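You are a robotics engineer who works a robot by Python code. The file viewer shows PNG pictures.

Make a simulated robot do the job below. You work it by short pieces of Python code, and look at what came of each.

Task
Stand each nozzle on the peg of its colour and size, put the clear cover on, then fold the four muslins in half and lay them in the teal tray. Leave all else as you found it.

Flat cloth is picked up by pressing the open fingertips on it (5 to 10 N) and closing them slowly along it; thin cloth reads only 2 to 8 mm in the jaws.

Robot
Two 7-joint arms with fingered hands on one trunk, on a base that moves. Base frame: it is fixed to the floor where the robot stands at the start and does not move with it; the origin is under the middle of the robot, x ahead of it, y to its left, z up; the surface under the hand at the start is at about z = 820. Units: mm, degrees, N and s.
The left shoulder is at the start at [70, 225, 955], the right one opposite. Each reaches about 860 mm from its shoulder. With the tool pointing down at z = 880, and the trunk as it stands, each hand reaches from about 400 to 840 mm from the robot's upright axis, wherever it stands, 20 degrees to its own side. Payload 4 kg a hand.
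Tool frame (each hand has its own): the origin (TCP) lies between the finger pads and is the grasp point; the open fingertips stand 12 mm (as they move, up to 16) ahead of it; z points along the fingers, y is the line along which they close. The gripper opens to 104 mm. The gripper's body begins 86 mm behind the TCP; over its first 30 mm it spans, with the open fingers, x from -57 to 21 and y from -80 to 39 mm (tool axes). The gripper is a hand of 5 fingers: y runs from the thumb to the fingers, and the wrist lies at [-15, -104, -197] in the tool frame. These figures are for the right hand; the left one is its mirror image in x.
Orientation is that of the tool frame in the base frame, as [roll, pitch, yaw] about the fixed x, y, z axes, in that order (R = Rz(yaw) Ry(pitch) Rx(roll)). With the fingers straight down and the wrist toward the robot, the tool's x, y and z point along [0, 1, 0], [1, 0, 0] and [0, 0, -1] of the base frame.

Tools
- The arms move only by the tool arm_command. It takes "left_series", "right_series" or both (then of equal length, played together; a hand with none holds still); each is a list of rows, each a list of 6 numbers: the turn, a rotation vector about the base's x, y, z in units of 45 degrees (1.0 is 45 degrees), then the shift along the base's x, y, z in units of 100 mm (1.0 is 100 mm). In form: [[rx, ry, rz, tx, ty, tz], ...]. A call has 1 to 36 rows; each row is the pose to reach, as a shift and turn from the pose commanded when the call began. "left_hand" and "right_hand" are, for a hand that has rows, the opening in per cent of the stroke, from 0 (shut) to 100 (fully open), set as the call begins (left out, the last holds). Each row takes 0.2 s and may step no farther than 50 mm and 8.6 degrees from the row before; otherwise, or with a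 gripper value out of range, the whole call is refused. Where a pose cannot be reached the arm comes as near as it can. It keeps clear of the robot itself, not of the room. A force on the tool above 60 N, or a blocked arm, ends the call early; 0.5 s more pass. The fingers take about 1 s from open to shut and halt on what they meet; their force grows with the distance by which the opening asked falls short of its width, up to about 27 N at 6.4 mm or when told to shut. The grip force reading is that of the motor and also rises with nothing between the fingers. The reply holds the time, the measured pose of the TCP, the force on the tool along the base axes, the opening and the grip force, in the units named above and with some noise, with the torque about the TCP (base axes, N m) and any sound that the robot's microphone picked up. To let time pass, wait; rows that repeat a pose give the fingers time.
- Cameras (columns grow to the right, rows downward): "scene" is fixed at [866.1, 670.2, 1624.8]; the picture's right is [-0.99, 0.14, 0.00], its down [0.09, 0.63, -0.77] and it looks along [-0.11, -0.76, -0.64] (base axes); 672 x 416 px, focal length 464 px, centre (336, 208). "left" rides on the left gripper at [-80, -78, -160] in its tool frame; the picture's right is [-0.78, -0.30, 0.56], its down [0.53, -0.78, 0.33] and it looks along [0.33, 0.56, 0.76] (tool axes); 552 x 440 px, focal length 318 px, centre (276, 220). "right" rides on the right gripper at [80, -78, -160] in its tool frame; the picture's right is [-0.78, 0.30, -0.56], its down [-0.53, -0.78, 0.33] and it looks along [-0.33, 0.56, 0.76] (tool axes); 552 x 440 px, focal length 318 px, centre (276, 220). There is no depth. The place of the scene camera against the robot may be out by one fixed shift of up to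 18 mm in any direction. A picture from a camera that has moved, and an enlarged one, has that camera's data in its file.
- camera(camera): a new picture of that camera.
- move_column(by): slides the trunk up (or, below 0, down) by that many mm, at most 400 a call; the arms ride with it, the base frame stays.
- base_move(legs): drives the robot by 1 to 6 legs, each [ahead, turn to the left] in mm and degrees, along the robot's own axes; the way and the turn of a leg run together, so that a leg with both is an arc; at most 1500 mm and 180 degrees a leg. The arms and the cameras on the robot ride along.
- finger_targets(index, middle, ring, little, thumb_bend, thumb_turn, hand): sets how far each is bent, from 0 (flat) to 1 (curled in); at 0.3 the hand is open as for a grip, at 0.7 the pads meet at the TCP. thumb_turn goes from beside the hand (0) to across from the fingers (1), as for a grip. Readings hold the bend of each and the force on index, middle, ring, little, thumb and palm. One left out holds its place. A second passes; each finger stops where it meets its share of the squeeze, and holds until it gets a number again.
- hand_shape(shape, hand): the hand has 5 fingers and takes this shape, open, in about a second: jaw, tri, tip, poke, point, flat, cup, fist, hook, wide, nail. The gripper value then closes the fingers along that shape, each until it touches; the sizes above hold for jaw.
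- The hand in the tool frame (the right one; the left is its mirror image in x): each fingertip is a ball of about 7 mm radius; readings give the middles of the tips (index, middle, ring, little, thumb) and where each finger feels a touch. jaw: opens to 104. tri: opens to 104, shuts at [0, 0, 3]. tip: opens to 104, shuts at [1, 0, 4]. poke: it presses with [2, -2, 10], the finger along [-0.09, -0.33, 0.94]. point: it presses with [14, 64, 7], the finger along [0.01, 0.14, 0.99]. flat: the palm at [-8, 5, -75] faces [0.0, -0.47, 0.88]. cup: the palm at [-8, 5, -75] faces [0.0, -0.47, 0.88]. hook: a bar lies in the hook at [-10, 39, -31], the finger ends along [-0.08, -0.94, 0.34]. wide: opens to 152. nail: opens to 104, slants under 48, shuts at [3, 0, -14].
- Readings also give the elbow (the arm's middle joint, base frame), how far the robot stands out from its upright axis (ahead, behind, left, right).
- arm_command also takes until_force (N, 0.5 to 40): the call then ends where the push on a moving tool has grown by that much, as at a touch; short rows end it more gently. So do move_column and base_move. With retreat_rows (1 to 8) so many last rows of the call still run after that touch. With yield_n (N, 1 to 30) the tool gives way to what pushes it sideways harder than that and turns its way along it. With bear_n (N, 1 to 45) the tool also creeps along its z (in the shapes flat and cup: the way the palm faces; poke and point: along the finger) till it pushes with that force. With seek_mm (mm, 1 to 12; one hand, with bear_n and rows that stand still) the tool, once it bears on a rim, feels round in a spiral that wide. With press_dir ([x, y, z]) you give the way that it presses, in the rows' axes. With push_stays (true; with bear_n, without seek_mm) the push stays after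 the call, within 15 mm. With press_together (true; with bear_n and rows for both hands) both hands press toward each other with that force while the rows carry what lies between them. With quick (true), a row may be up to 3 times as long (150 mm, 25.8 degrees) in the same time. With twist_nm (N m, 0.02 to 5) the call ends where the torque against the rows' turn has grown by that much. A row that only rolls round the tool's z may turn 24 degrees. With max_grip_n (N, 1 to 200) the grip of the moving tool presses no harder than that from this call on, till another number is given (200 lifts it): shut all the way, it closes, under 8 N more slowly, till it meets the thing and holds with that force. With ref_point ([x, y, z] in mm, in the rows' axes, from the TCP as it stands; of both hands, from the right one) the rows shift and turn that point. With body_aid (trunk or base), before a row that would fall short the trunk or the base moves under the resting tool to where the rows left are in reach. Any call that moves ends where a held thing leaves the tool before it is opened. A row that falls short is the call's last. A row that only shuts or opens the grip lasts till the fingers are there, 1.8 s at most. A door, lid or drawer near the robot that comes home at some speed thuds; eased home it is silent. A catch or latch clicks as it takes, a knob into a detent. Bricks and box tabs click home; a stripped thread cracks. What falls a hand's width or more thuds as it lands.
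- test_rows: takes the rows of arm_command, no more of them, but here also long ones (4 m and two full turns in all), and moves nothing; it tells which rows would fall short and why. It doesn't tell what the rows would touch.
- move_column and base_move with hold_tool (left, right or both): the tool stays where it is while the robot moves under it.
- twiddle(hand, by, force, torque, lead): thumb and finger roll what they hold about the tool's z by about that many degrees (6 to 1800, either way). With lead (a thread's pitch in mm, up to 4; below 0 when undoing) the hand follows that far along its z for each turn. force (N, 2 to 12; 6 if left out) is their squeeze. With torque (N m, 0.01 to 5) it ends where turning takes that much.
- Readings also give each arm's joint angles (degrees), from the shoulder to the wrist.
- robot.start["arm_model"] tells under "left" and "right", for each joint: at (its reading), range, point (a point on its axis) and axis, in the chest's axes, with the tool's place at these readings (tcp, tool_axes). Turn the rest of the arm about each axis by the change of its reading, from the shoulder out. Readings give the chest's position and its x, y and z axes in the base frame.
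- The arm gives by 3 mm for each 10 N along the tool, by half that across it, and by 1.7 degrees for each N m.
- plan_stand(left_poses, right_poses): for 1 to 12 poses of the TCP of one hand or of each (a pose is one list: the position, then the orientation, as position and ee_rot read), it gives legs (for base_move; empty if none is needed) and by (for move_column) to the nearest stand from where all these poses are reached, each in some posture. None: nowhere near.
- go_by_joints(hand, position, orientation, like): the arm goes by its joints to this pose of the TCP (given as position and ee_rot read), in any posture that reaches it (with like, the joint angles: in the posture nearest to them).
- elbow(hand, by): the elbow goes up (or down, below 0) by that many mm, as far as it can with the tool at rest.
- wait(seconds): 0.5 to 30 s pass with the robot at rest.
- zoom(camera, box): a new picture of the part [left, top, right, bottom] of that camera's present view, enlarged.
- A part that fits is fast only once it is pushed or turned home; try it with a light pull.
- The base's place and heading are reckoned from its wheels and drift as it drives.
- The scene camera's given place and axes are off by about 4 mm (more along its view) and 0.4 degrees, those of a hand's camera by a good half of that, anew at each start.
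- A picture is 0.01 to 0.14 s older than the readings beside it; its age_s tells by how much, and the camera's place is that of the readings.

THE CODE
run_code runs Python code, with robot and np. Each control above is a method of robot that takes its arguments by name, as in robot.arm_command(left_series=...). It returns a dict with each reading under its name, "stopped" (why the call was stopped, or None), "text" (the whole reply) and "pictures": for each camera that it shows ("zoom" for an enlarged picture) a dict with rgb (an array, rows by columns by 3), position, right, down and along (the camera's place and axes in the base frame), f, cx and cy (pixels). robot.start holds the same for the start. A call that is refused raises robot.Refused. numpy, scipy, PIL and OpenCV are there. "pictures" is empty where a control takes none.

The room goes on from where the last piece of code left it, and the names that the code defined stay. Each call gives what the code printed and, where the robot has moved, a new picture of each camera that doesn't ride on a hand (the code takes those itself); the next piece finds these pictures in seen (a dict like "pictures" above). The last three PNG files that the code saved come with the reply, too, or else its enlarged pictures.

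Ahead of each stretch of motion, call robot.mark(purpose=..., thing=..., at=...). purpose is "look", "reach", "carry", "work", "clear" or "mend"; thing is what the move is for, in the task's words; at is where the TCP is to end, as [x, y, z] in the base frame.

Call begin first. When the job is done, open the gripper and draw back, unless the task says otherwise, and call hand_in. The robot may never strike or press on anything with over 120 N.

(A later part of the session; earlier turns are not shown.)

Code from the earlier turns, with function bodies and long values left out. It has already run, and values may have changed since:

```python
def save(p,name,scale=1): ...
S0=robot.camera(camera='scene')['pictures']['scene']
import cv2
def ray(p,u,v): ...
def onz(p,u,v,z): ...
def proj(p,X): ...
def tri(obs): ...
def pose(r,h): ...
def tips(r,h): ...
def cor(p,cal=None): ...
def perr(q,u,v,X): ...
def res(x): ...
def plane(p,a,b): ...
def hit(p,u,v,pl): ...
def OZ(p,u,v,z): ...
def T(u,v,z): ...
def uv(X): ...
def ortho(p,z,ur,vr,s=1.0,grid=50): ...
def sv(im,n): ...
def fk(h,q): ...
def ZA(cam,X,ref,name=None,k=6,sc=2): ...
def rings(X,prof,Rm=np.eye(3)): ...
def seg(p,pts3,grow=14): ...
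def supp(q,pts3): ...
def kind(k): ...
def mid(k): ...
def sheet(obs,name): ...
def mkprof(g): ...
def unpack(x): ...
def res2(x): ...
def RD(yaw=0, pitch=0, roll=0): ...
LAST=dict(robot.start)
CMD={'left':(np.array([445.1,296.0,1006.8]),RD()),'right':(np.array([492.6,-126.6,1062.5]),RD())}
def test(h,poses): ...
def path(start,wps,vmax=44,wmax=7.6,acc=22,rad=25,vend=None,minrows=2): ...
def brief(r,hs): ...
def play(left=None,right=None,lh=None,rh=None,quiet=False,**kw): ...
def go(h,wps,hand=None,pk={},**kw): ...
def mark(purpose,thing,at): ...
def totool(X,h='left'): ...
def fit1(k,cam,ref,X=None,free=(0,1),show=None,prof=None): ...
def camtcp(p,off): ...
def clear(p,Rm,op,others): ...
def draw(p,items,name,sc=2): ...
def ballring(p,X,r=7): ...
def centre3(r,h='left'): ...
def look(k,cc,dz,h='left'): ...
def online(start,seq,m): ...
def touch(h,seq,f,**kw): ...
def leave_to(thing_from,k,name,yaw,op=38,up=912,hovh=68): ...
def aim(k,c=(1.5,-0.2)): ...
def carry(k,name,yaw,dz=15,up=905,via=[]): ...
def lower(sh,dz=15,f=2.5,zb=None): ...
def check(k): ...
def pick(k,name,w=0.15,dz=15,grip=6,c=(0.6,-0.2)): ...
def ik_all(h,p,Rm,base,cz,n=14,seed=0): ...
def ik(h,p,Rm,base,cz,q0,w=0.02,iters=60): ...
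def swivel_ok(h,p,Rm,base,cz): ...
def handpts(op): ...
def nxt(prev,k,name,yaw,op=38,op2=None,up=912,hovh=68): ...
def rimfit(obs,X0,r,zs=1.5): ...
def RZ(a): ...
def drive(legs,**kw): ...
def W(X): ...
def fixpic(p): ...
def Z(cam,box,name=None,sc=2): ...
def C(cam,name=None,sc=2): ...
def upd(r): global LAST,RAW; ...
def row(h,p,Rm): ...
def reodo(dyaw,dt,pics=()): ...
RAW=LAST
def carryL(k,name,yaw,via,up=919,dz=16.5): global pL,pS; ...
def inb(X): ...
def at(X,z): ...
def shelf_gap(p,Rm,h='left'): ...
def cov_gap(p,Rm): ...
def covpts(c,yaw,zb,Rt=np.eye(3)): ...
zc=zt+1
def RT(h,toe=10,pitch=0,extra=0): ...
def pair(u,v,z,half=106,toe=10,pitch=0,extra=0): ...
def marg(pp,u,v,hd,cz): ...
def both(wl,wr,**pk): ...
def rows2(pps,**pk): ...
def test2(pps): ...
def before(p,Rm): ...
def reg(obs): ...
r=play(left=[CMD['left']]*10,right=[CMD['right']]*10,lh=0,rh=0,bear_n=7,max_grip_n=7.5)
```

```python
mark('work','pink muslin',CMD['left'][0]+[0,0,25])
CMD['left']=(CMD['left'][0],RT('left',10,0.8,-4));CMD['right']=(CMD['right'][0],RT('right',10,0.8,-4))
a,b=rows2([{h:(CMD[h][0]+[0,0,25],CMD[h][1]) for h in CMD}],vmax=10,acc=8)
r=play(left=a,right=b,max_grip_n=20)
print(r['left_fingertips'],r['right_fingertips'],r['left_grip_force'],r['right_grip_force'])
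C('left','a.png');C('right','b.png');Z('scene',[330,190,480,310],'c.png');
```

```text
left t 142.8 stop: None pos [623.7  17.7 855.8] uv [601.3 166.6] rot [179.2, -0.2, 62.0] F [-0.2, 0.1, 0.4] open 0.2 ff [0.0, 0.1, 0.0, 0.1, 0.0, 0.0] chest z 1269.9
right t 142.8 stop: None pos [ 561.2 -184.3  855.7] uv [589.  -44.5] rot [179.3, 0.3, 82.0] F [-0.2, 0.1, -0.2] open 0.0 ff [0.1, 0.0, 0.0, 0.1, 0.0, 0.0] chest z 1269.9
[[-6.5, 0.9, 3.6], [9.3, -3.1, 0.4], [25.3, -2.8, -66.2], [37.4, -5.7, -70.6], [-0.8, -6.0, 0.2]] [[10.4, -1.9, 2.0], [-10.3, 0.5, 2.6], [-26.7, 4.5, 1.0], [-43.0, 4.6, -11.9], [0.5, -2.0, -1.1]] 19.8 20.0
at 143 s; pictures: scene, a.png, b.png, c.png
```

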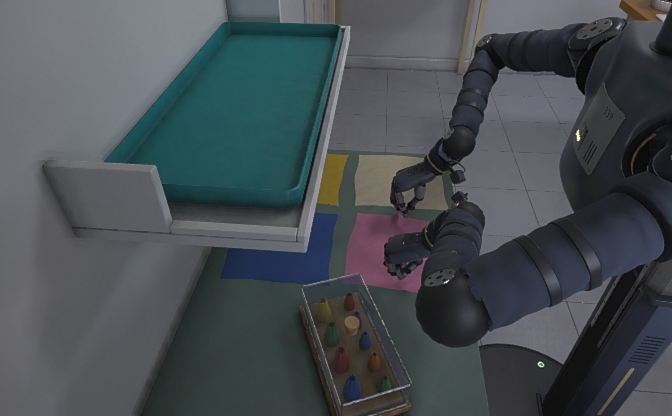

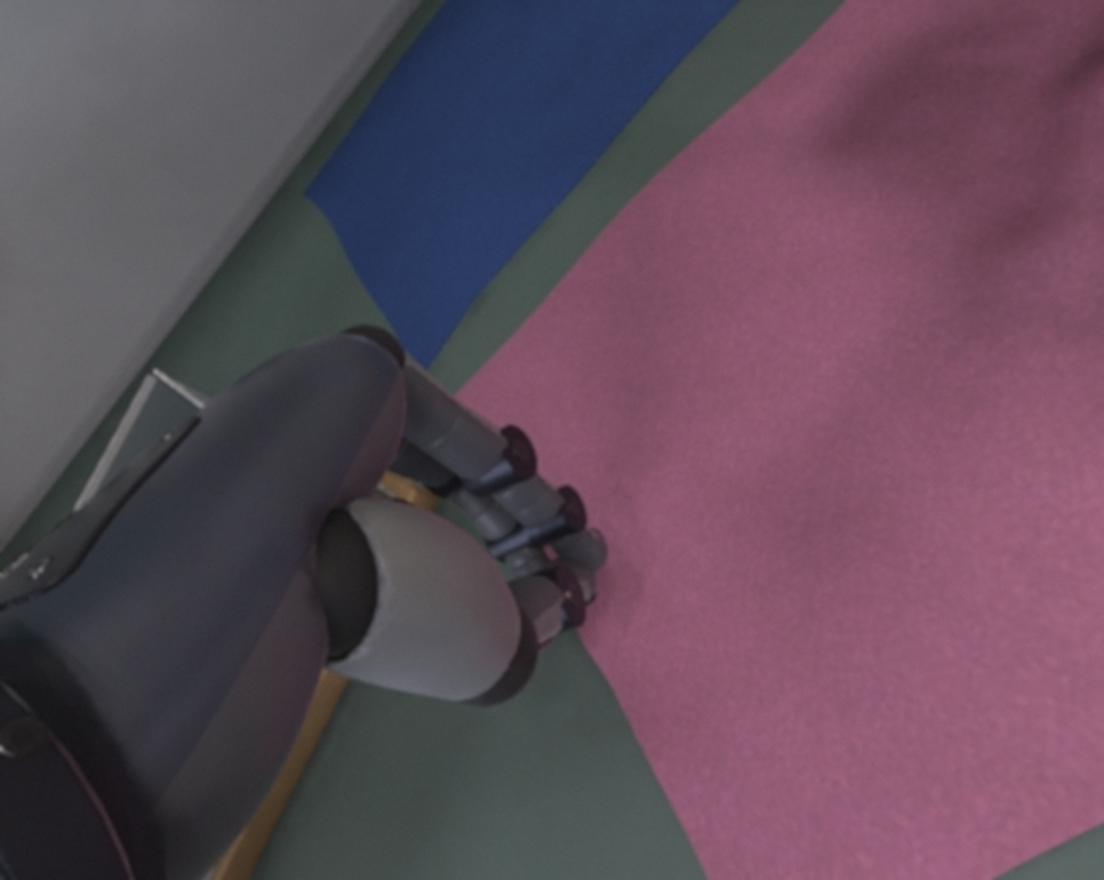

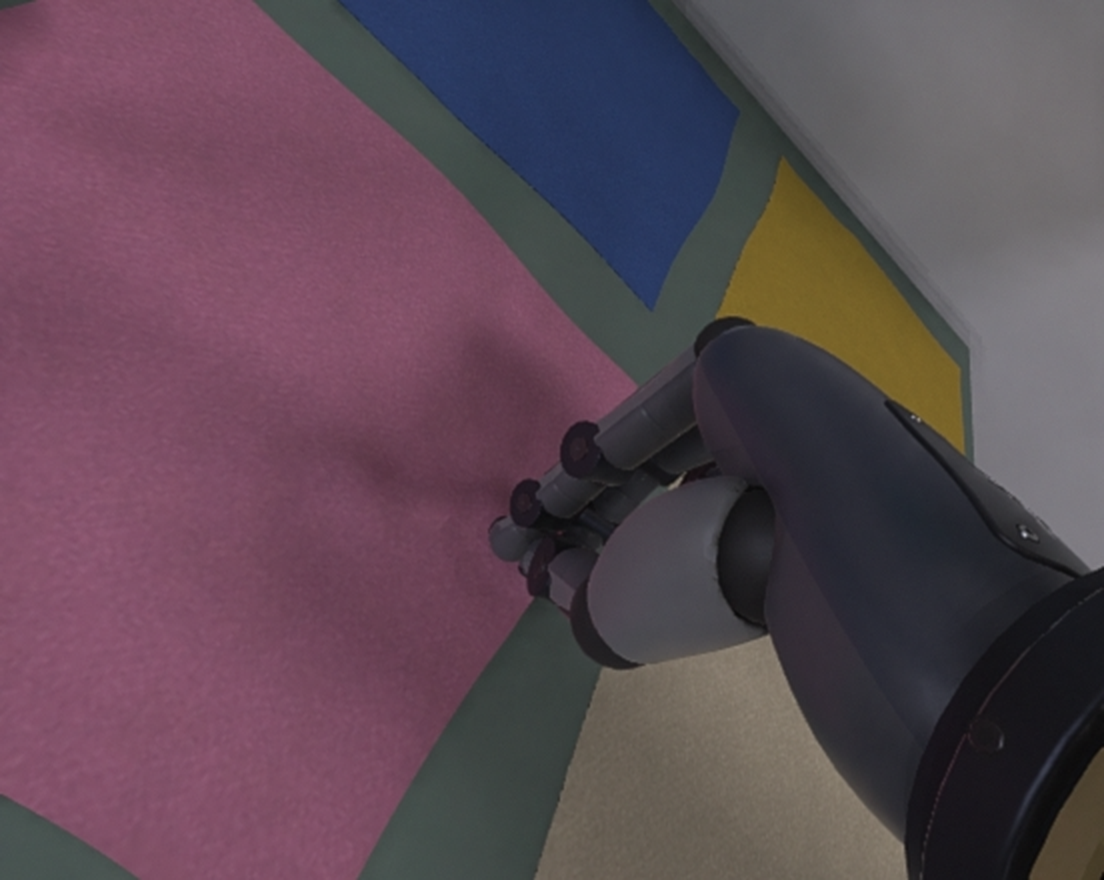

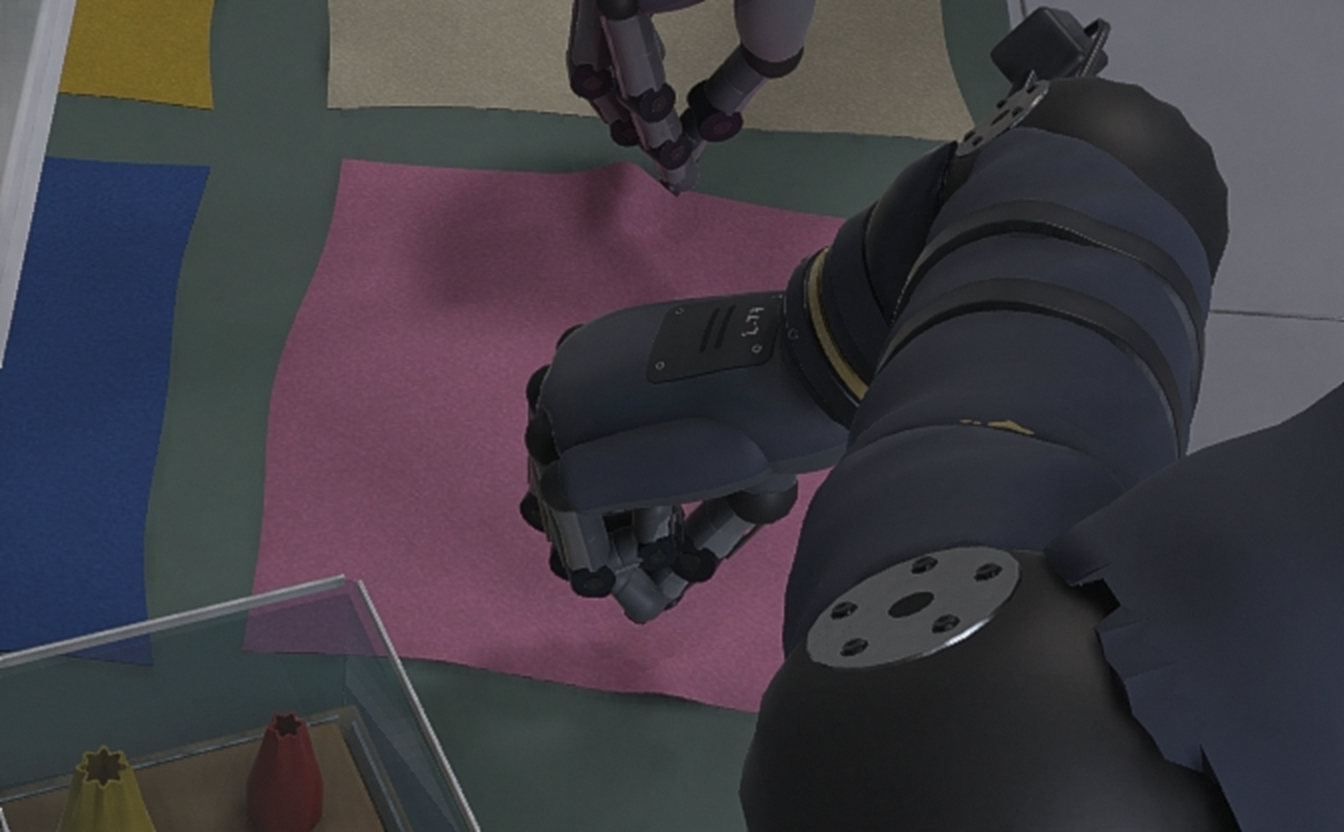

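```python
g={'left':(T(602.5,166,835),RT('left',10,0.8,-4)),'right':(T(588.5,-38,835),RT('right',10,0.8,-4))}
mark('mend','pink muslin',g['left'][0])
mid={h:(at(g[h][0],850),g[h][1]) for h in g}
a,b=rows2([mid,g],vmax=5,acc=4)
r=play(left=a,right=b,lh=100,rh=100,quiet=True)
r=play(left=[CMD['left']]*6,right=[CMD['right']]*6,bear_n=8)
print(r.get('left_mean force'),r.get('right_mean force'),r['left_fingertips'],r['right_fingertips'],r.get('left_touch'),r.get('right_touch'))
C('left','a.png');C('right','b.png');Z('scene',[330,190,480,310],'c.png');
```

```text
left t 146.1 stop: None pos [625.5  17.2 830.2] uv [603.2 166.5] rot [178.8, -0.3, 61.9] F [-0.2, 0.5, 7.6] open 98.1 ff [0.1, 0.0, 0.1, 0.1, 0.0, 0.1] chest z 1269.5
right t 146.1 stop: None pos [ 563.7 -178.   830.7] uv [589.9 -37.8] rot [178.6, 0.3, 81.9] F [-1.9, 0.0, 9.4] open 98.4 ff [0.0, 0.1, 0.1, 0.0, 0.0, 0.0] chest z 1269.5
[0.37, 0.21, 6.85] [-0.85, -0.36, 5.75] [[-8.1, 58.9, 2.9], [9.1, 58.7, 4.1], [24.5, -6.5, -55.8], [36.9, -7.9, -62.3], [0.3, -59.2, 1.3]] [[6.6, 56.9, 3.7], [-10.8, 57.7, 3.3], [-28.6, 60.3, 1.3], [-41.9, 54.6, -17.1], [0.3, -59.8, 1.6]] None None
at 146 s; pictures: scene, a.png, b.png, c.png
```

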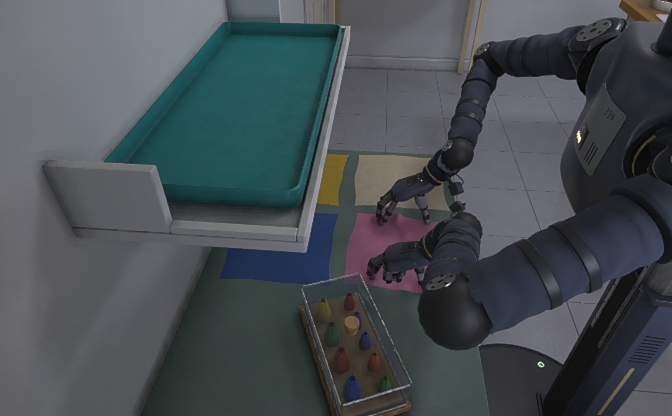

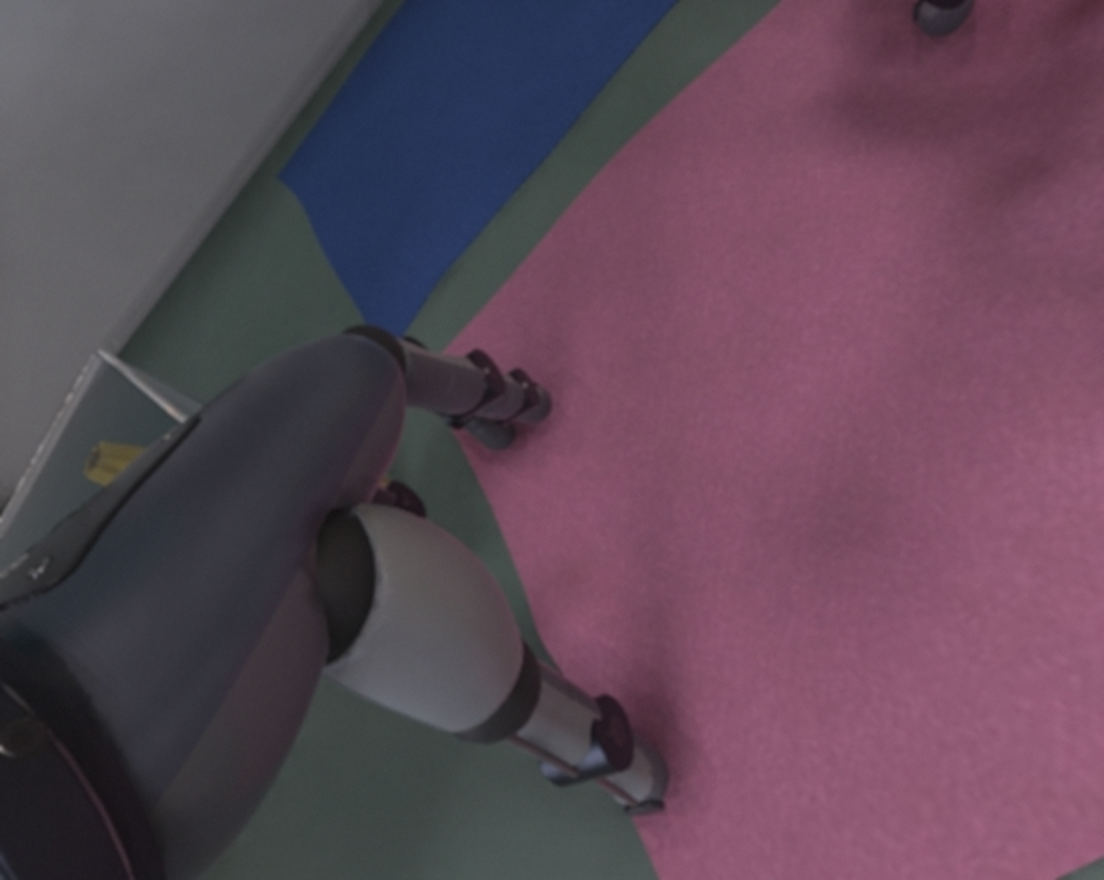

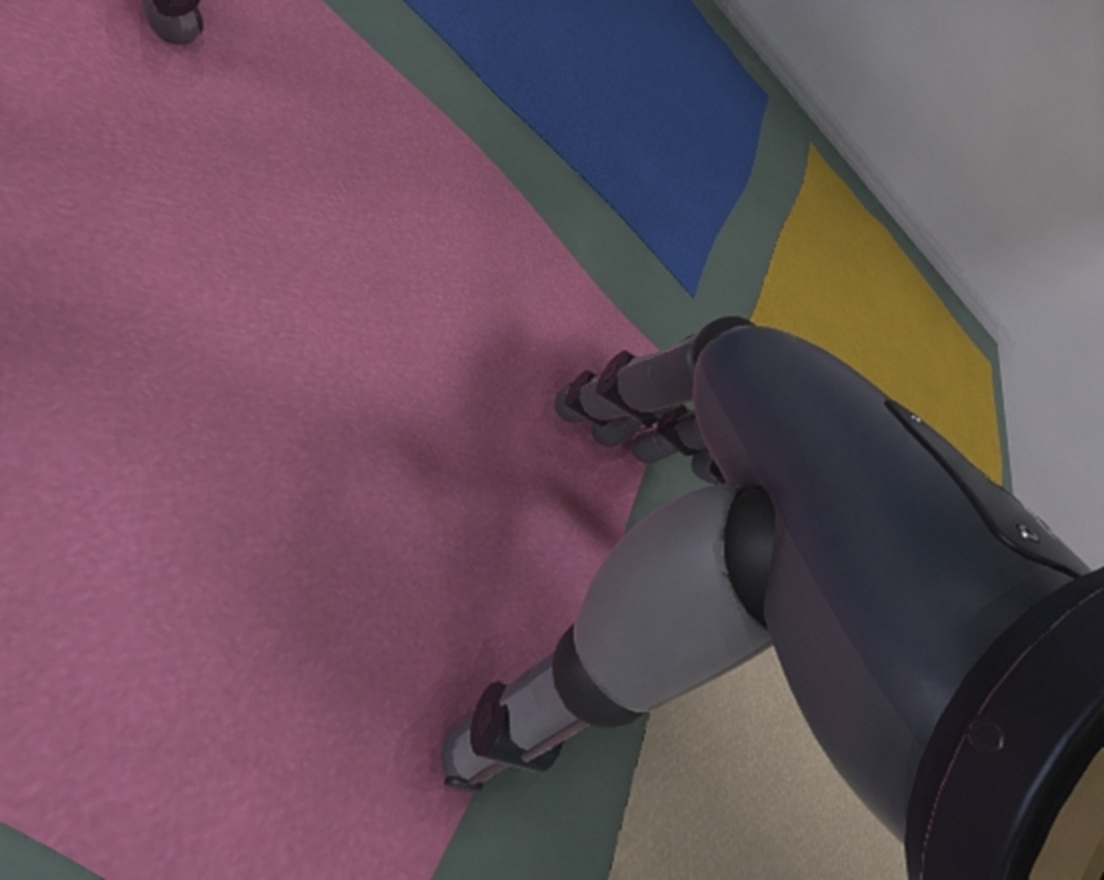

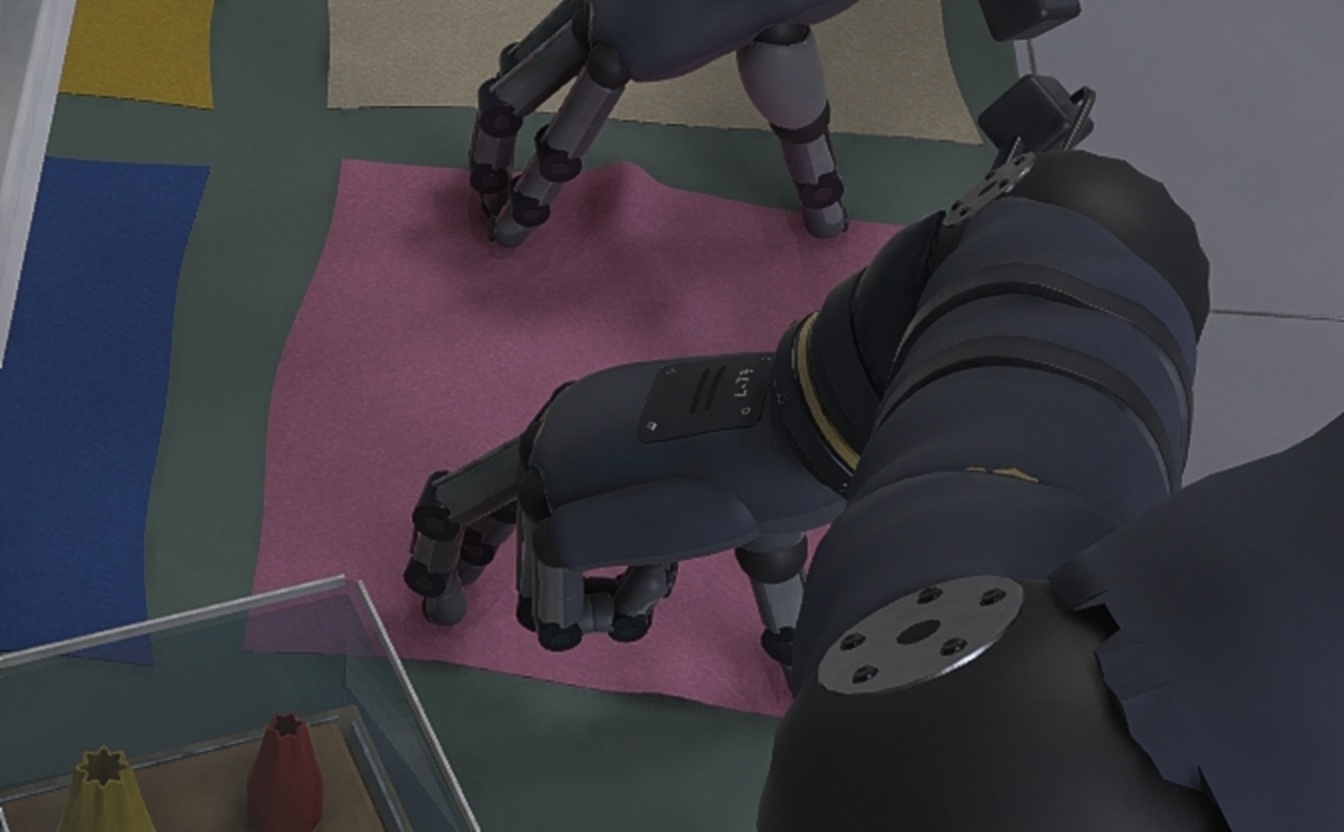

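```python
mark('work','pink muslin',CMD['left'][0])
for o in (86,72):
    r=play(left=[CMD['left']]*2,right=[CMD['right']]*2,lh=o,rh=o,bear_n=7,quiet=(o!=72))
print(r.get('left_mean force'),r.get('right_mean force'),r['left_fingertips'],r['right_fingertips'])
C('left','a.png');C('right','b.png');Z('scene',[330,190,480,310],'c.png');
```

```text
left t 148.2 stop: stopped in row 2 (left hand): the held thing left the tool; the commanded pose is now the measured one pos [622.3  16.7 832.8] uv [600.2 165.3] rot [-179.8, 0.0, 61.9] F [-0.1, -1.1, 0.8] open 78.2 ff [0.1, 0.1, 0.0, 0.0, 0.0, 0.1] chest z 1269.4
right t 148.2 stop: stopped in row 2 (left hand): the held thing left the tool; the commanded pose is now the measured one pos [ 565.  -178.1  832.1] uv [591.2 -37.6] rot [179.1, 0.3, 82.0] F [-0.6, 0.5, 0.4] open 34.1 ff [0.0, 0.0, 0.0, 0.0, 0.0, 0.0] chest z 1269.4
[-5.5, 2.42, 10.86] [-3.56, 0.98, 10.13] [[-8.7, 46.0, 4.2], [8.6, 44.7, 3.7], [24.5, -7.0, -58.6], [35.9, -7.8, -64.4], [-1.1, -55.3, 0.8]] [[5.7, 22.5, 3.3], [-10.5, 26.2, 3.0], [-28.2, 25.9, 0.7], [-42.1, 26.8, -11.6], [1.2, -13.4, 0.8]]
at 149 s; pictures: scene, a.png, b.png, c.png
```

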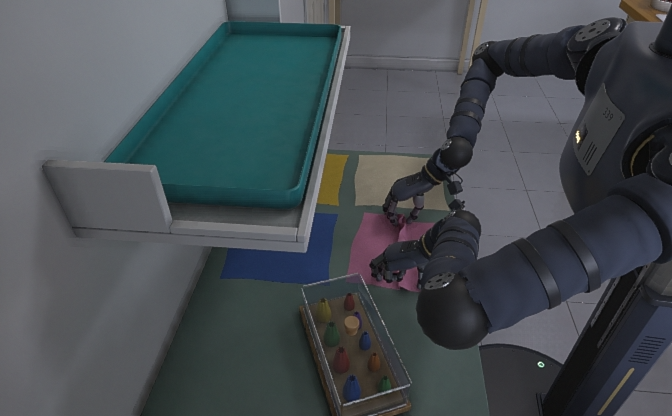

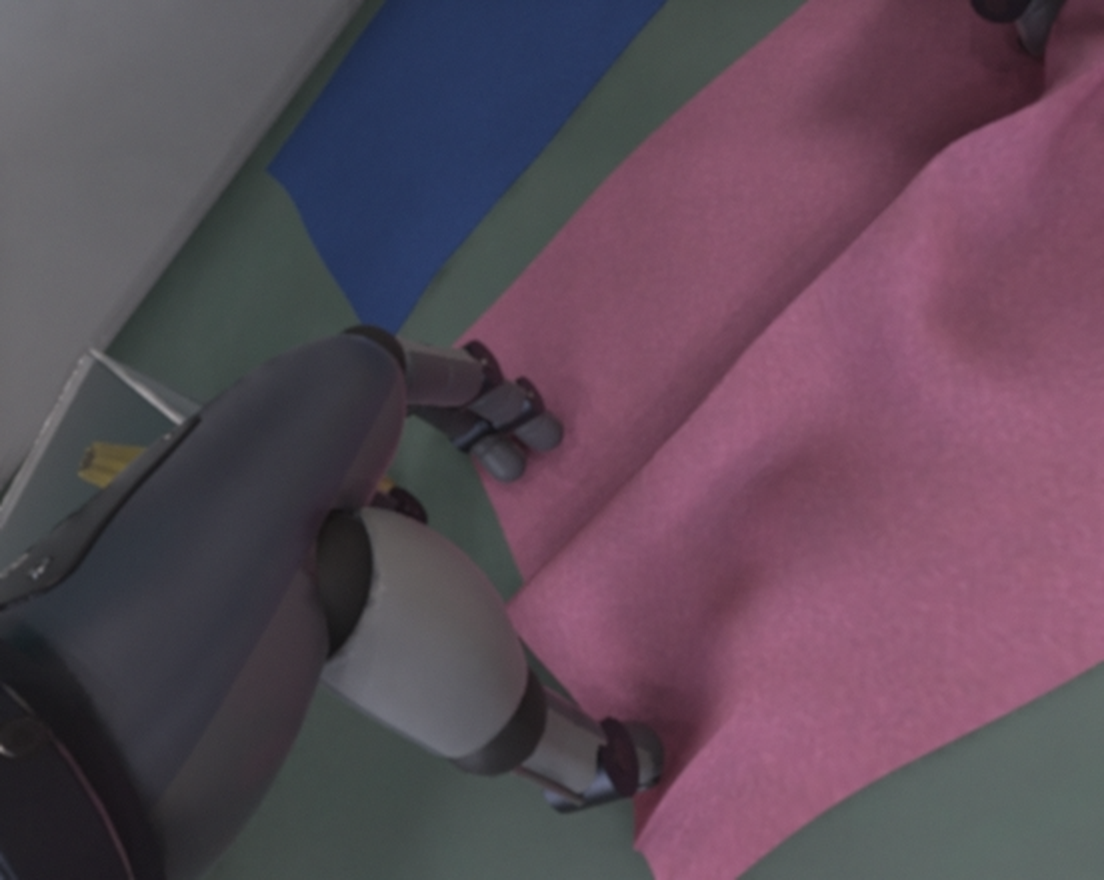

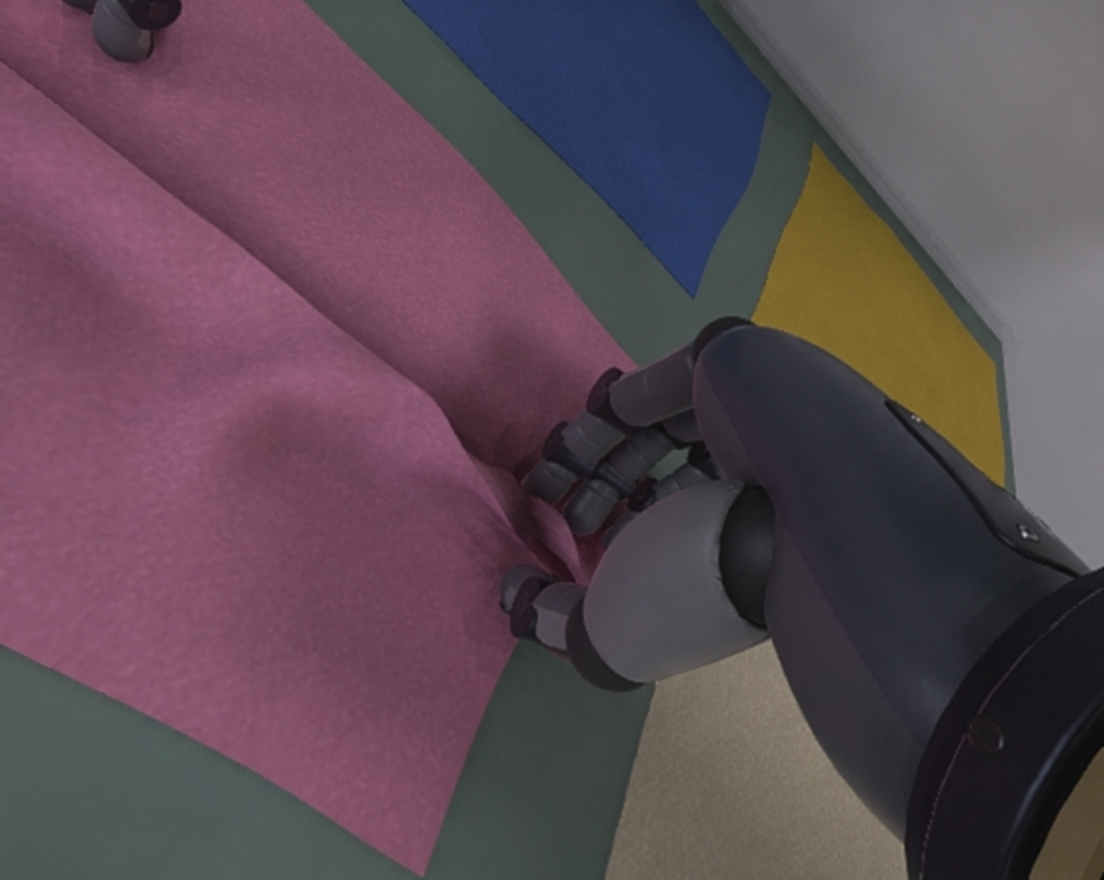

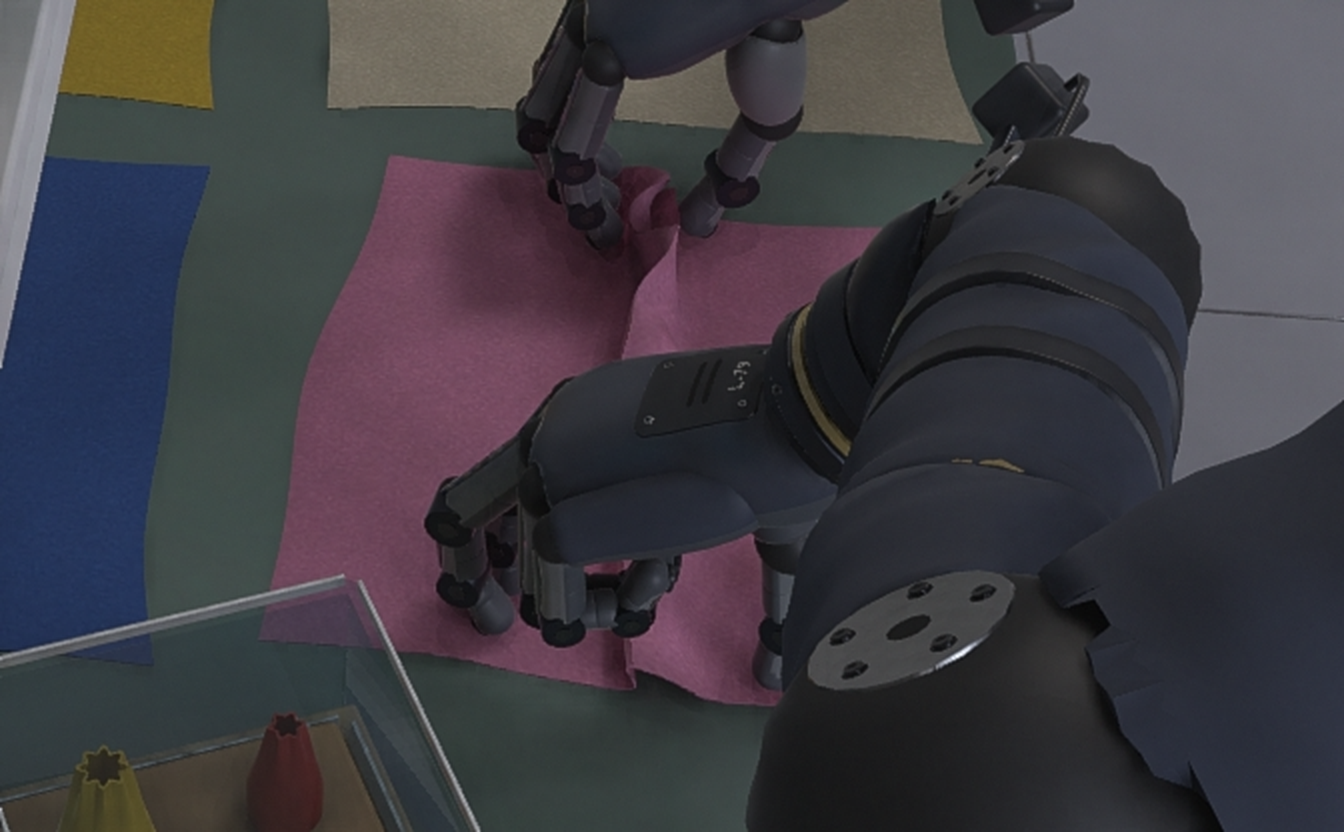

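```python
print(LAST['left_ft_torque'],LAST['right_ft_torque'])
def cloth_views(ur,vr,z=None,s=2.2,names=('a.png','b.png')):
    out=[]
    for h,nm in zip(('left','right'),names):
        p=C(h);im=ortho(p,z or zc,ur,vr,s,25)
        for hh in ('left','right'):
            for X in uv(tips(LAST,hh)[[0,1,4]]): cv2.circle(im,(int((vr[1]-X[1])*s),int((ur[1]-X[0])*s)),4,(0,255,255),1)
        out.append(im)
    sv(np.hstack(out),names[0])
cloth_views((440,760),(-100,220))
print(uv(tips(LAST,'left')[[0,1,4]]),uv(tips(LAST,'right')[[0,1,4]]))
```

```text
[-0.02, -0.02, 0.01] [0.03, -0.01, -0.02]
[[642.6 145.5 828.4]
 [645.6 162.6 828.9]
 [546.3 177.8 832.2]] [[613.1 -29.6 829.1]
 [618.4 -45.3 829.6]
 [577.8 -37.7 831.1]]
at 149 s; pictures: a.png
```

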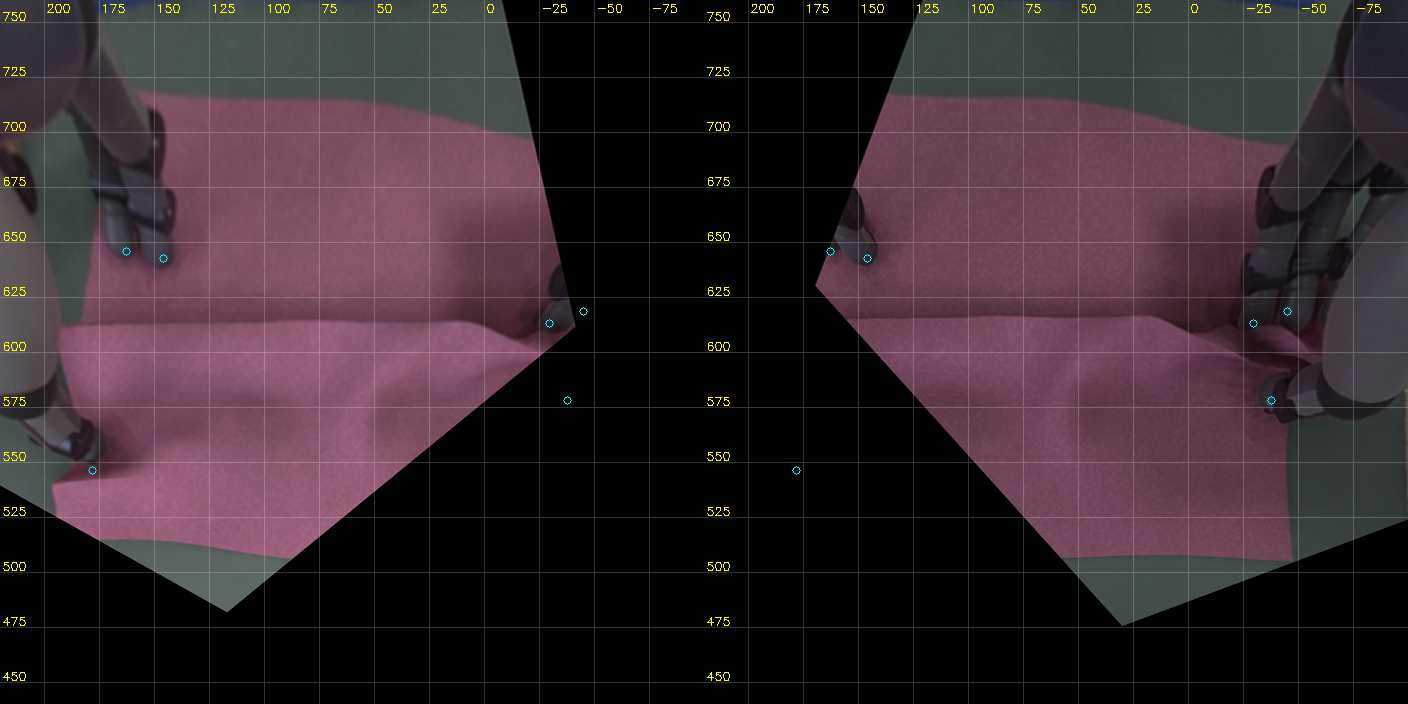

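```python
CMD['left']=(CMD['left'][0],pose(LAST,'left')[1])
r=play(left=[CMD['left']]*14,lh=0,bear_n=6,max_grip_n=7.5)
print(r.get('left_mean force'),r['left_fingertips'],r['right_fingertips'],r['right_opening'])
cloth_views((440,760),(-100,220));Z('scene',[330,190,480,310],'c.png');Z('left',[200,170,400,380],'b.png');
```

```text
left t 152.8 stop: None pos [623.8  16.7 830.8] uv [601.6 165.6] rot [179.8, -0.2, 61.9] F [-0.2, 0.0, 6.4] open 31.2 ff [0.0, 0.0, 0.1, 0.0, 0.1, 0.0] chest z 1269.8
[0.69, 0.01, 5.83] [[-8.2, 14.1, 3.3], [9.0, 29.6, 2.9], [24.8, -5.0, -64.0], [36.3, -7.0, -70.0], [0.1, -15.8, 1.8]] [[5.9, 22.2, 4.2], [-11.2, 20.0, 2.6], [-27.9, 16.2, 1.3], [-43.1, 18.1, -12.5], [-0.4, -16.2, 3.1]] 25.0
at 154 s; pictures: scene, a.png, c.png, b.png
```

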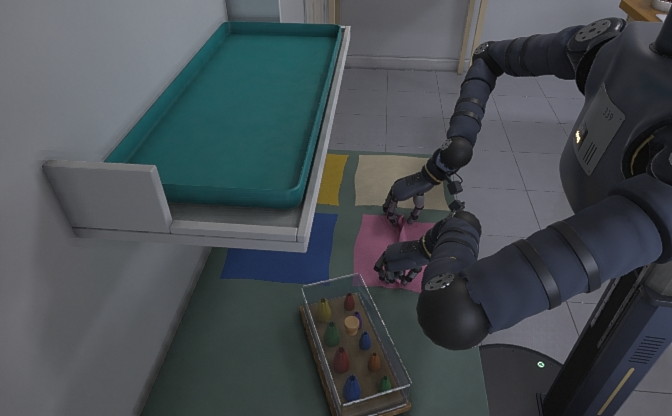

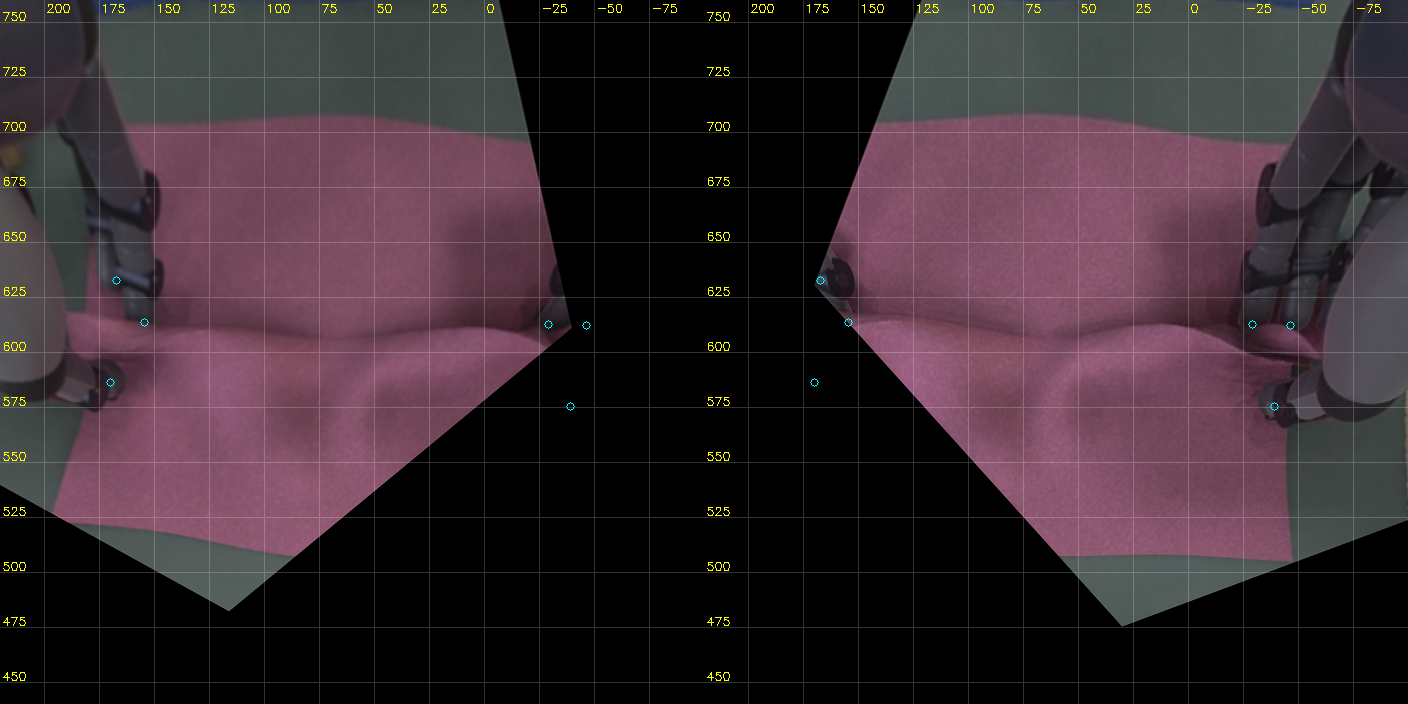

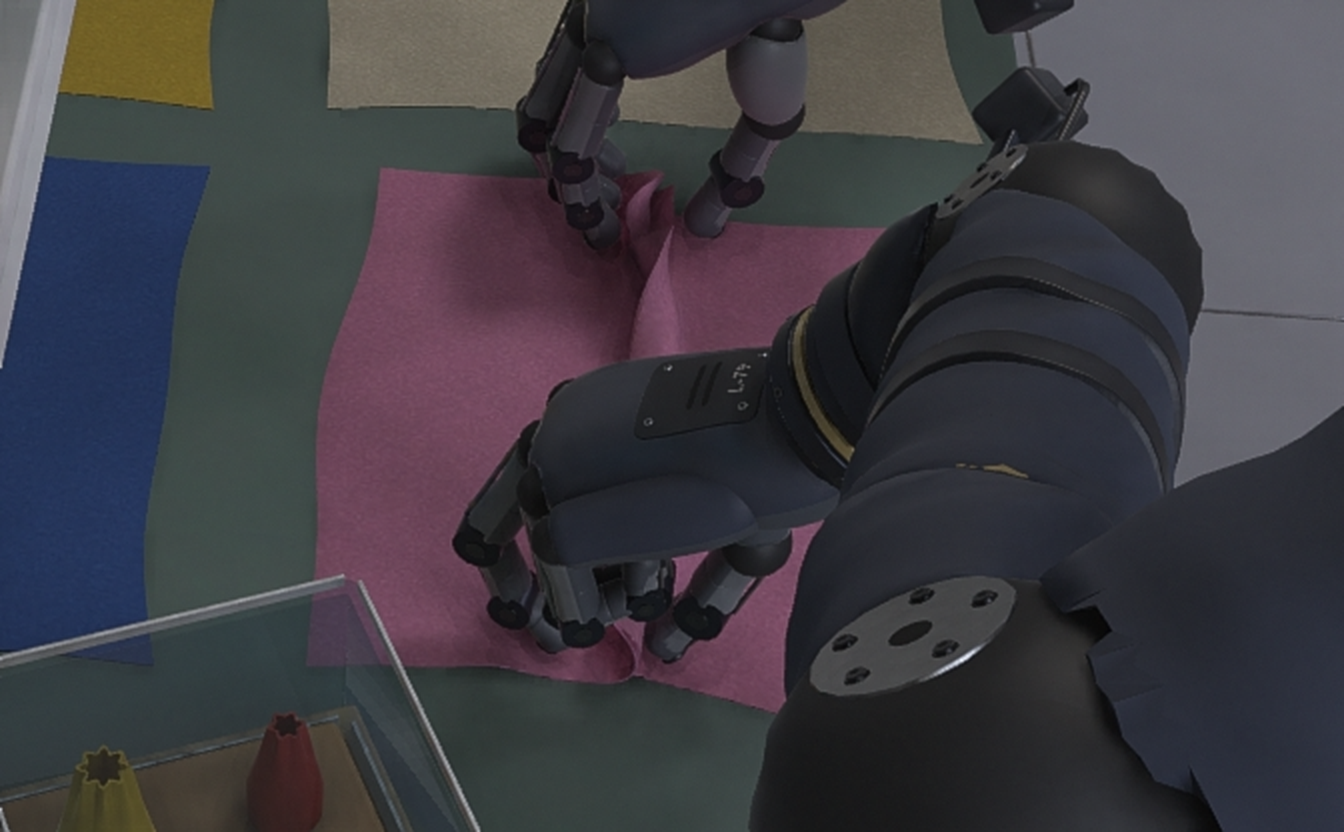

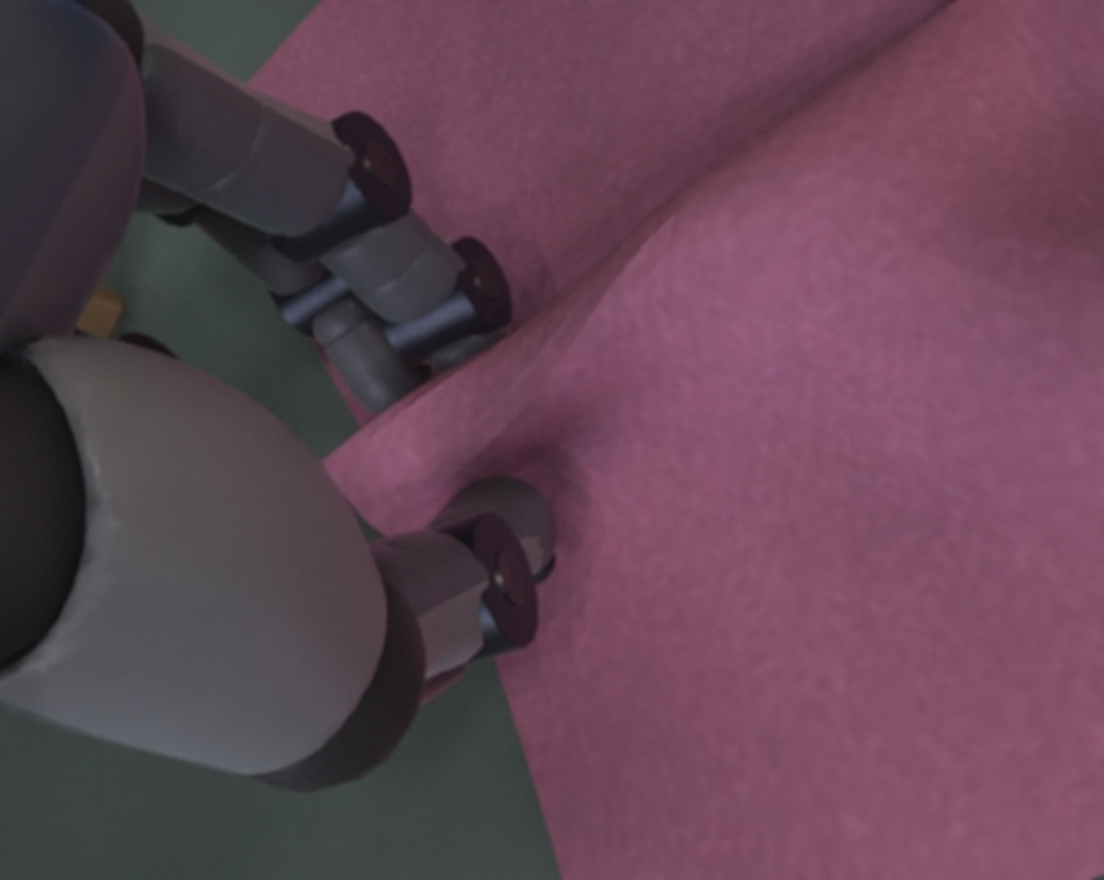

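```python
r=play(left=[CMD['left']]*7,right=[CMD['right']]*7,lh=0,rh=0,bear_n=2,max_grip_n=12)
print(r['left_fingertips'],r['right_fingertips'],r['left_grip_force'],r['right_grip_force'])
cloth_views((440,760),(-100,220));Z('scene',[330,190,480,310],'c.png');Z('right',[152,170,352,380],'b.png');
```

```text
left t 156.6 stop: None pos [623.6  17.5 833.8] uv [601.3 166.4] rot [179.9, -0.2, 61.9] F [0.8, -1.5, 2.9] open 2.3 ff [0.0, 0.1, 0.0, 0.0, 0.0, 0.0] chest z 1269.7
right t 156.6 stop: None pos [ 564.8 -178.1  831.9] uv [591.  -37.6] rot [179.2, 0.3, 82.1] F [0.1, 0.9, 1.6] open 9.4 ff [0.0, 0.1, 0.0, 0.0, 0.0, 0.1] chest z 1269.7
[[-10.4, 5.5, 4.9], [9.1, 11.0, 1.3], [24.7, -3.4, -65.7], [36.8, -4.4, -70.9], [2.2, -3.6, 0.6]] [[5.5, 13.5, 4.2], [-11.4, 12.7, 4.2], [-26.1, 8.9, 1.1], [-42.5, 11.8, -11.5], [1.0, -1.8, -0.1]] 12.2 11.7
at 157 s; pictures: scene, a.png, c.png, b.png
```

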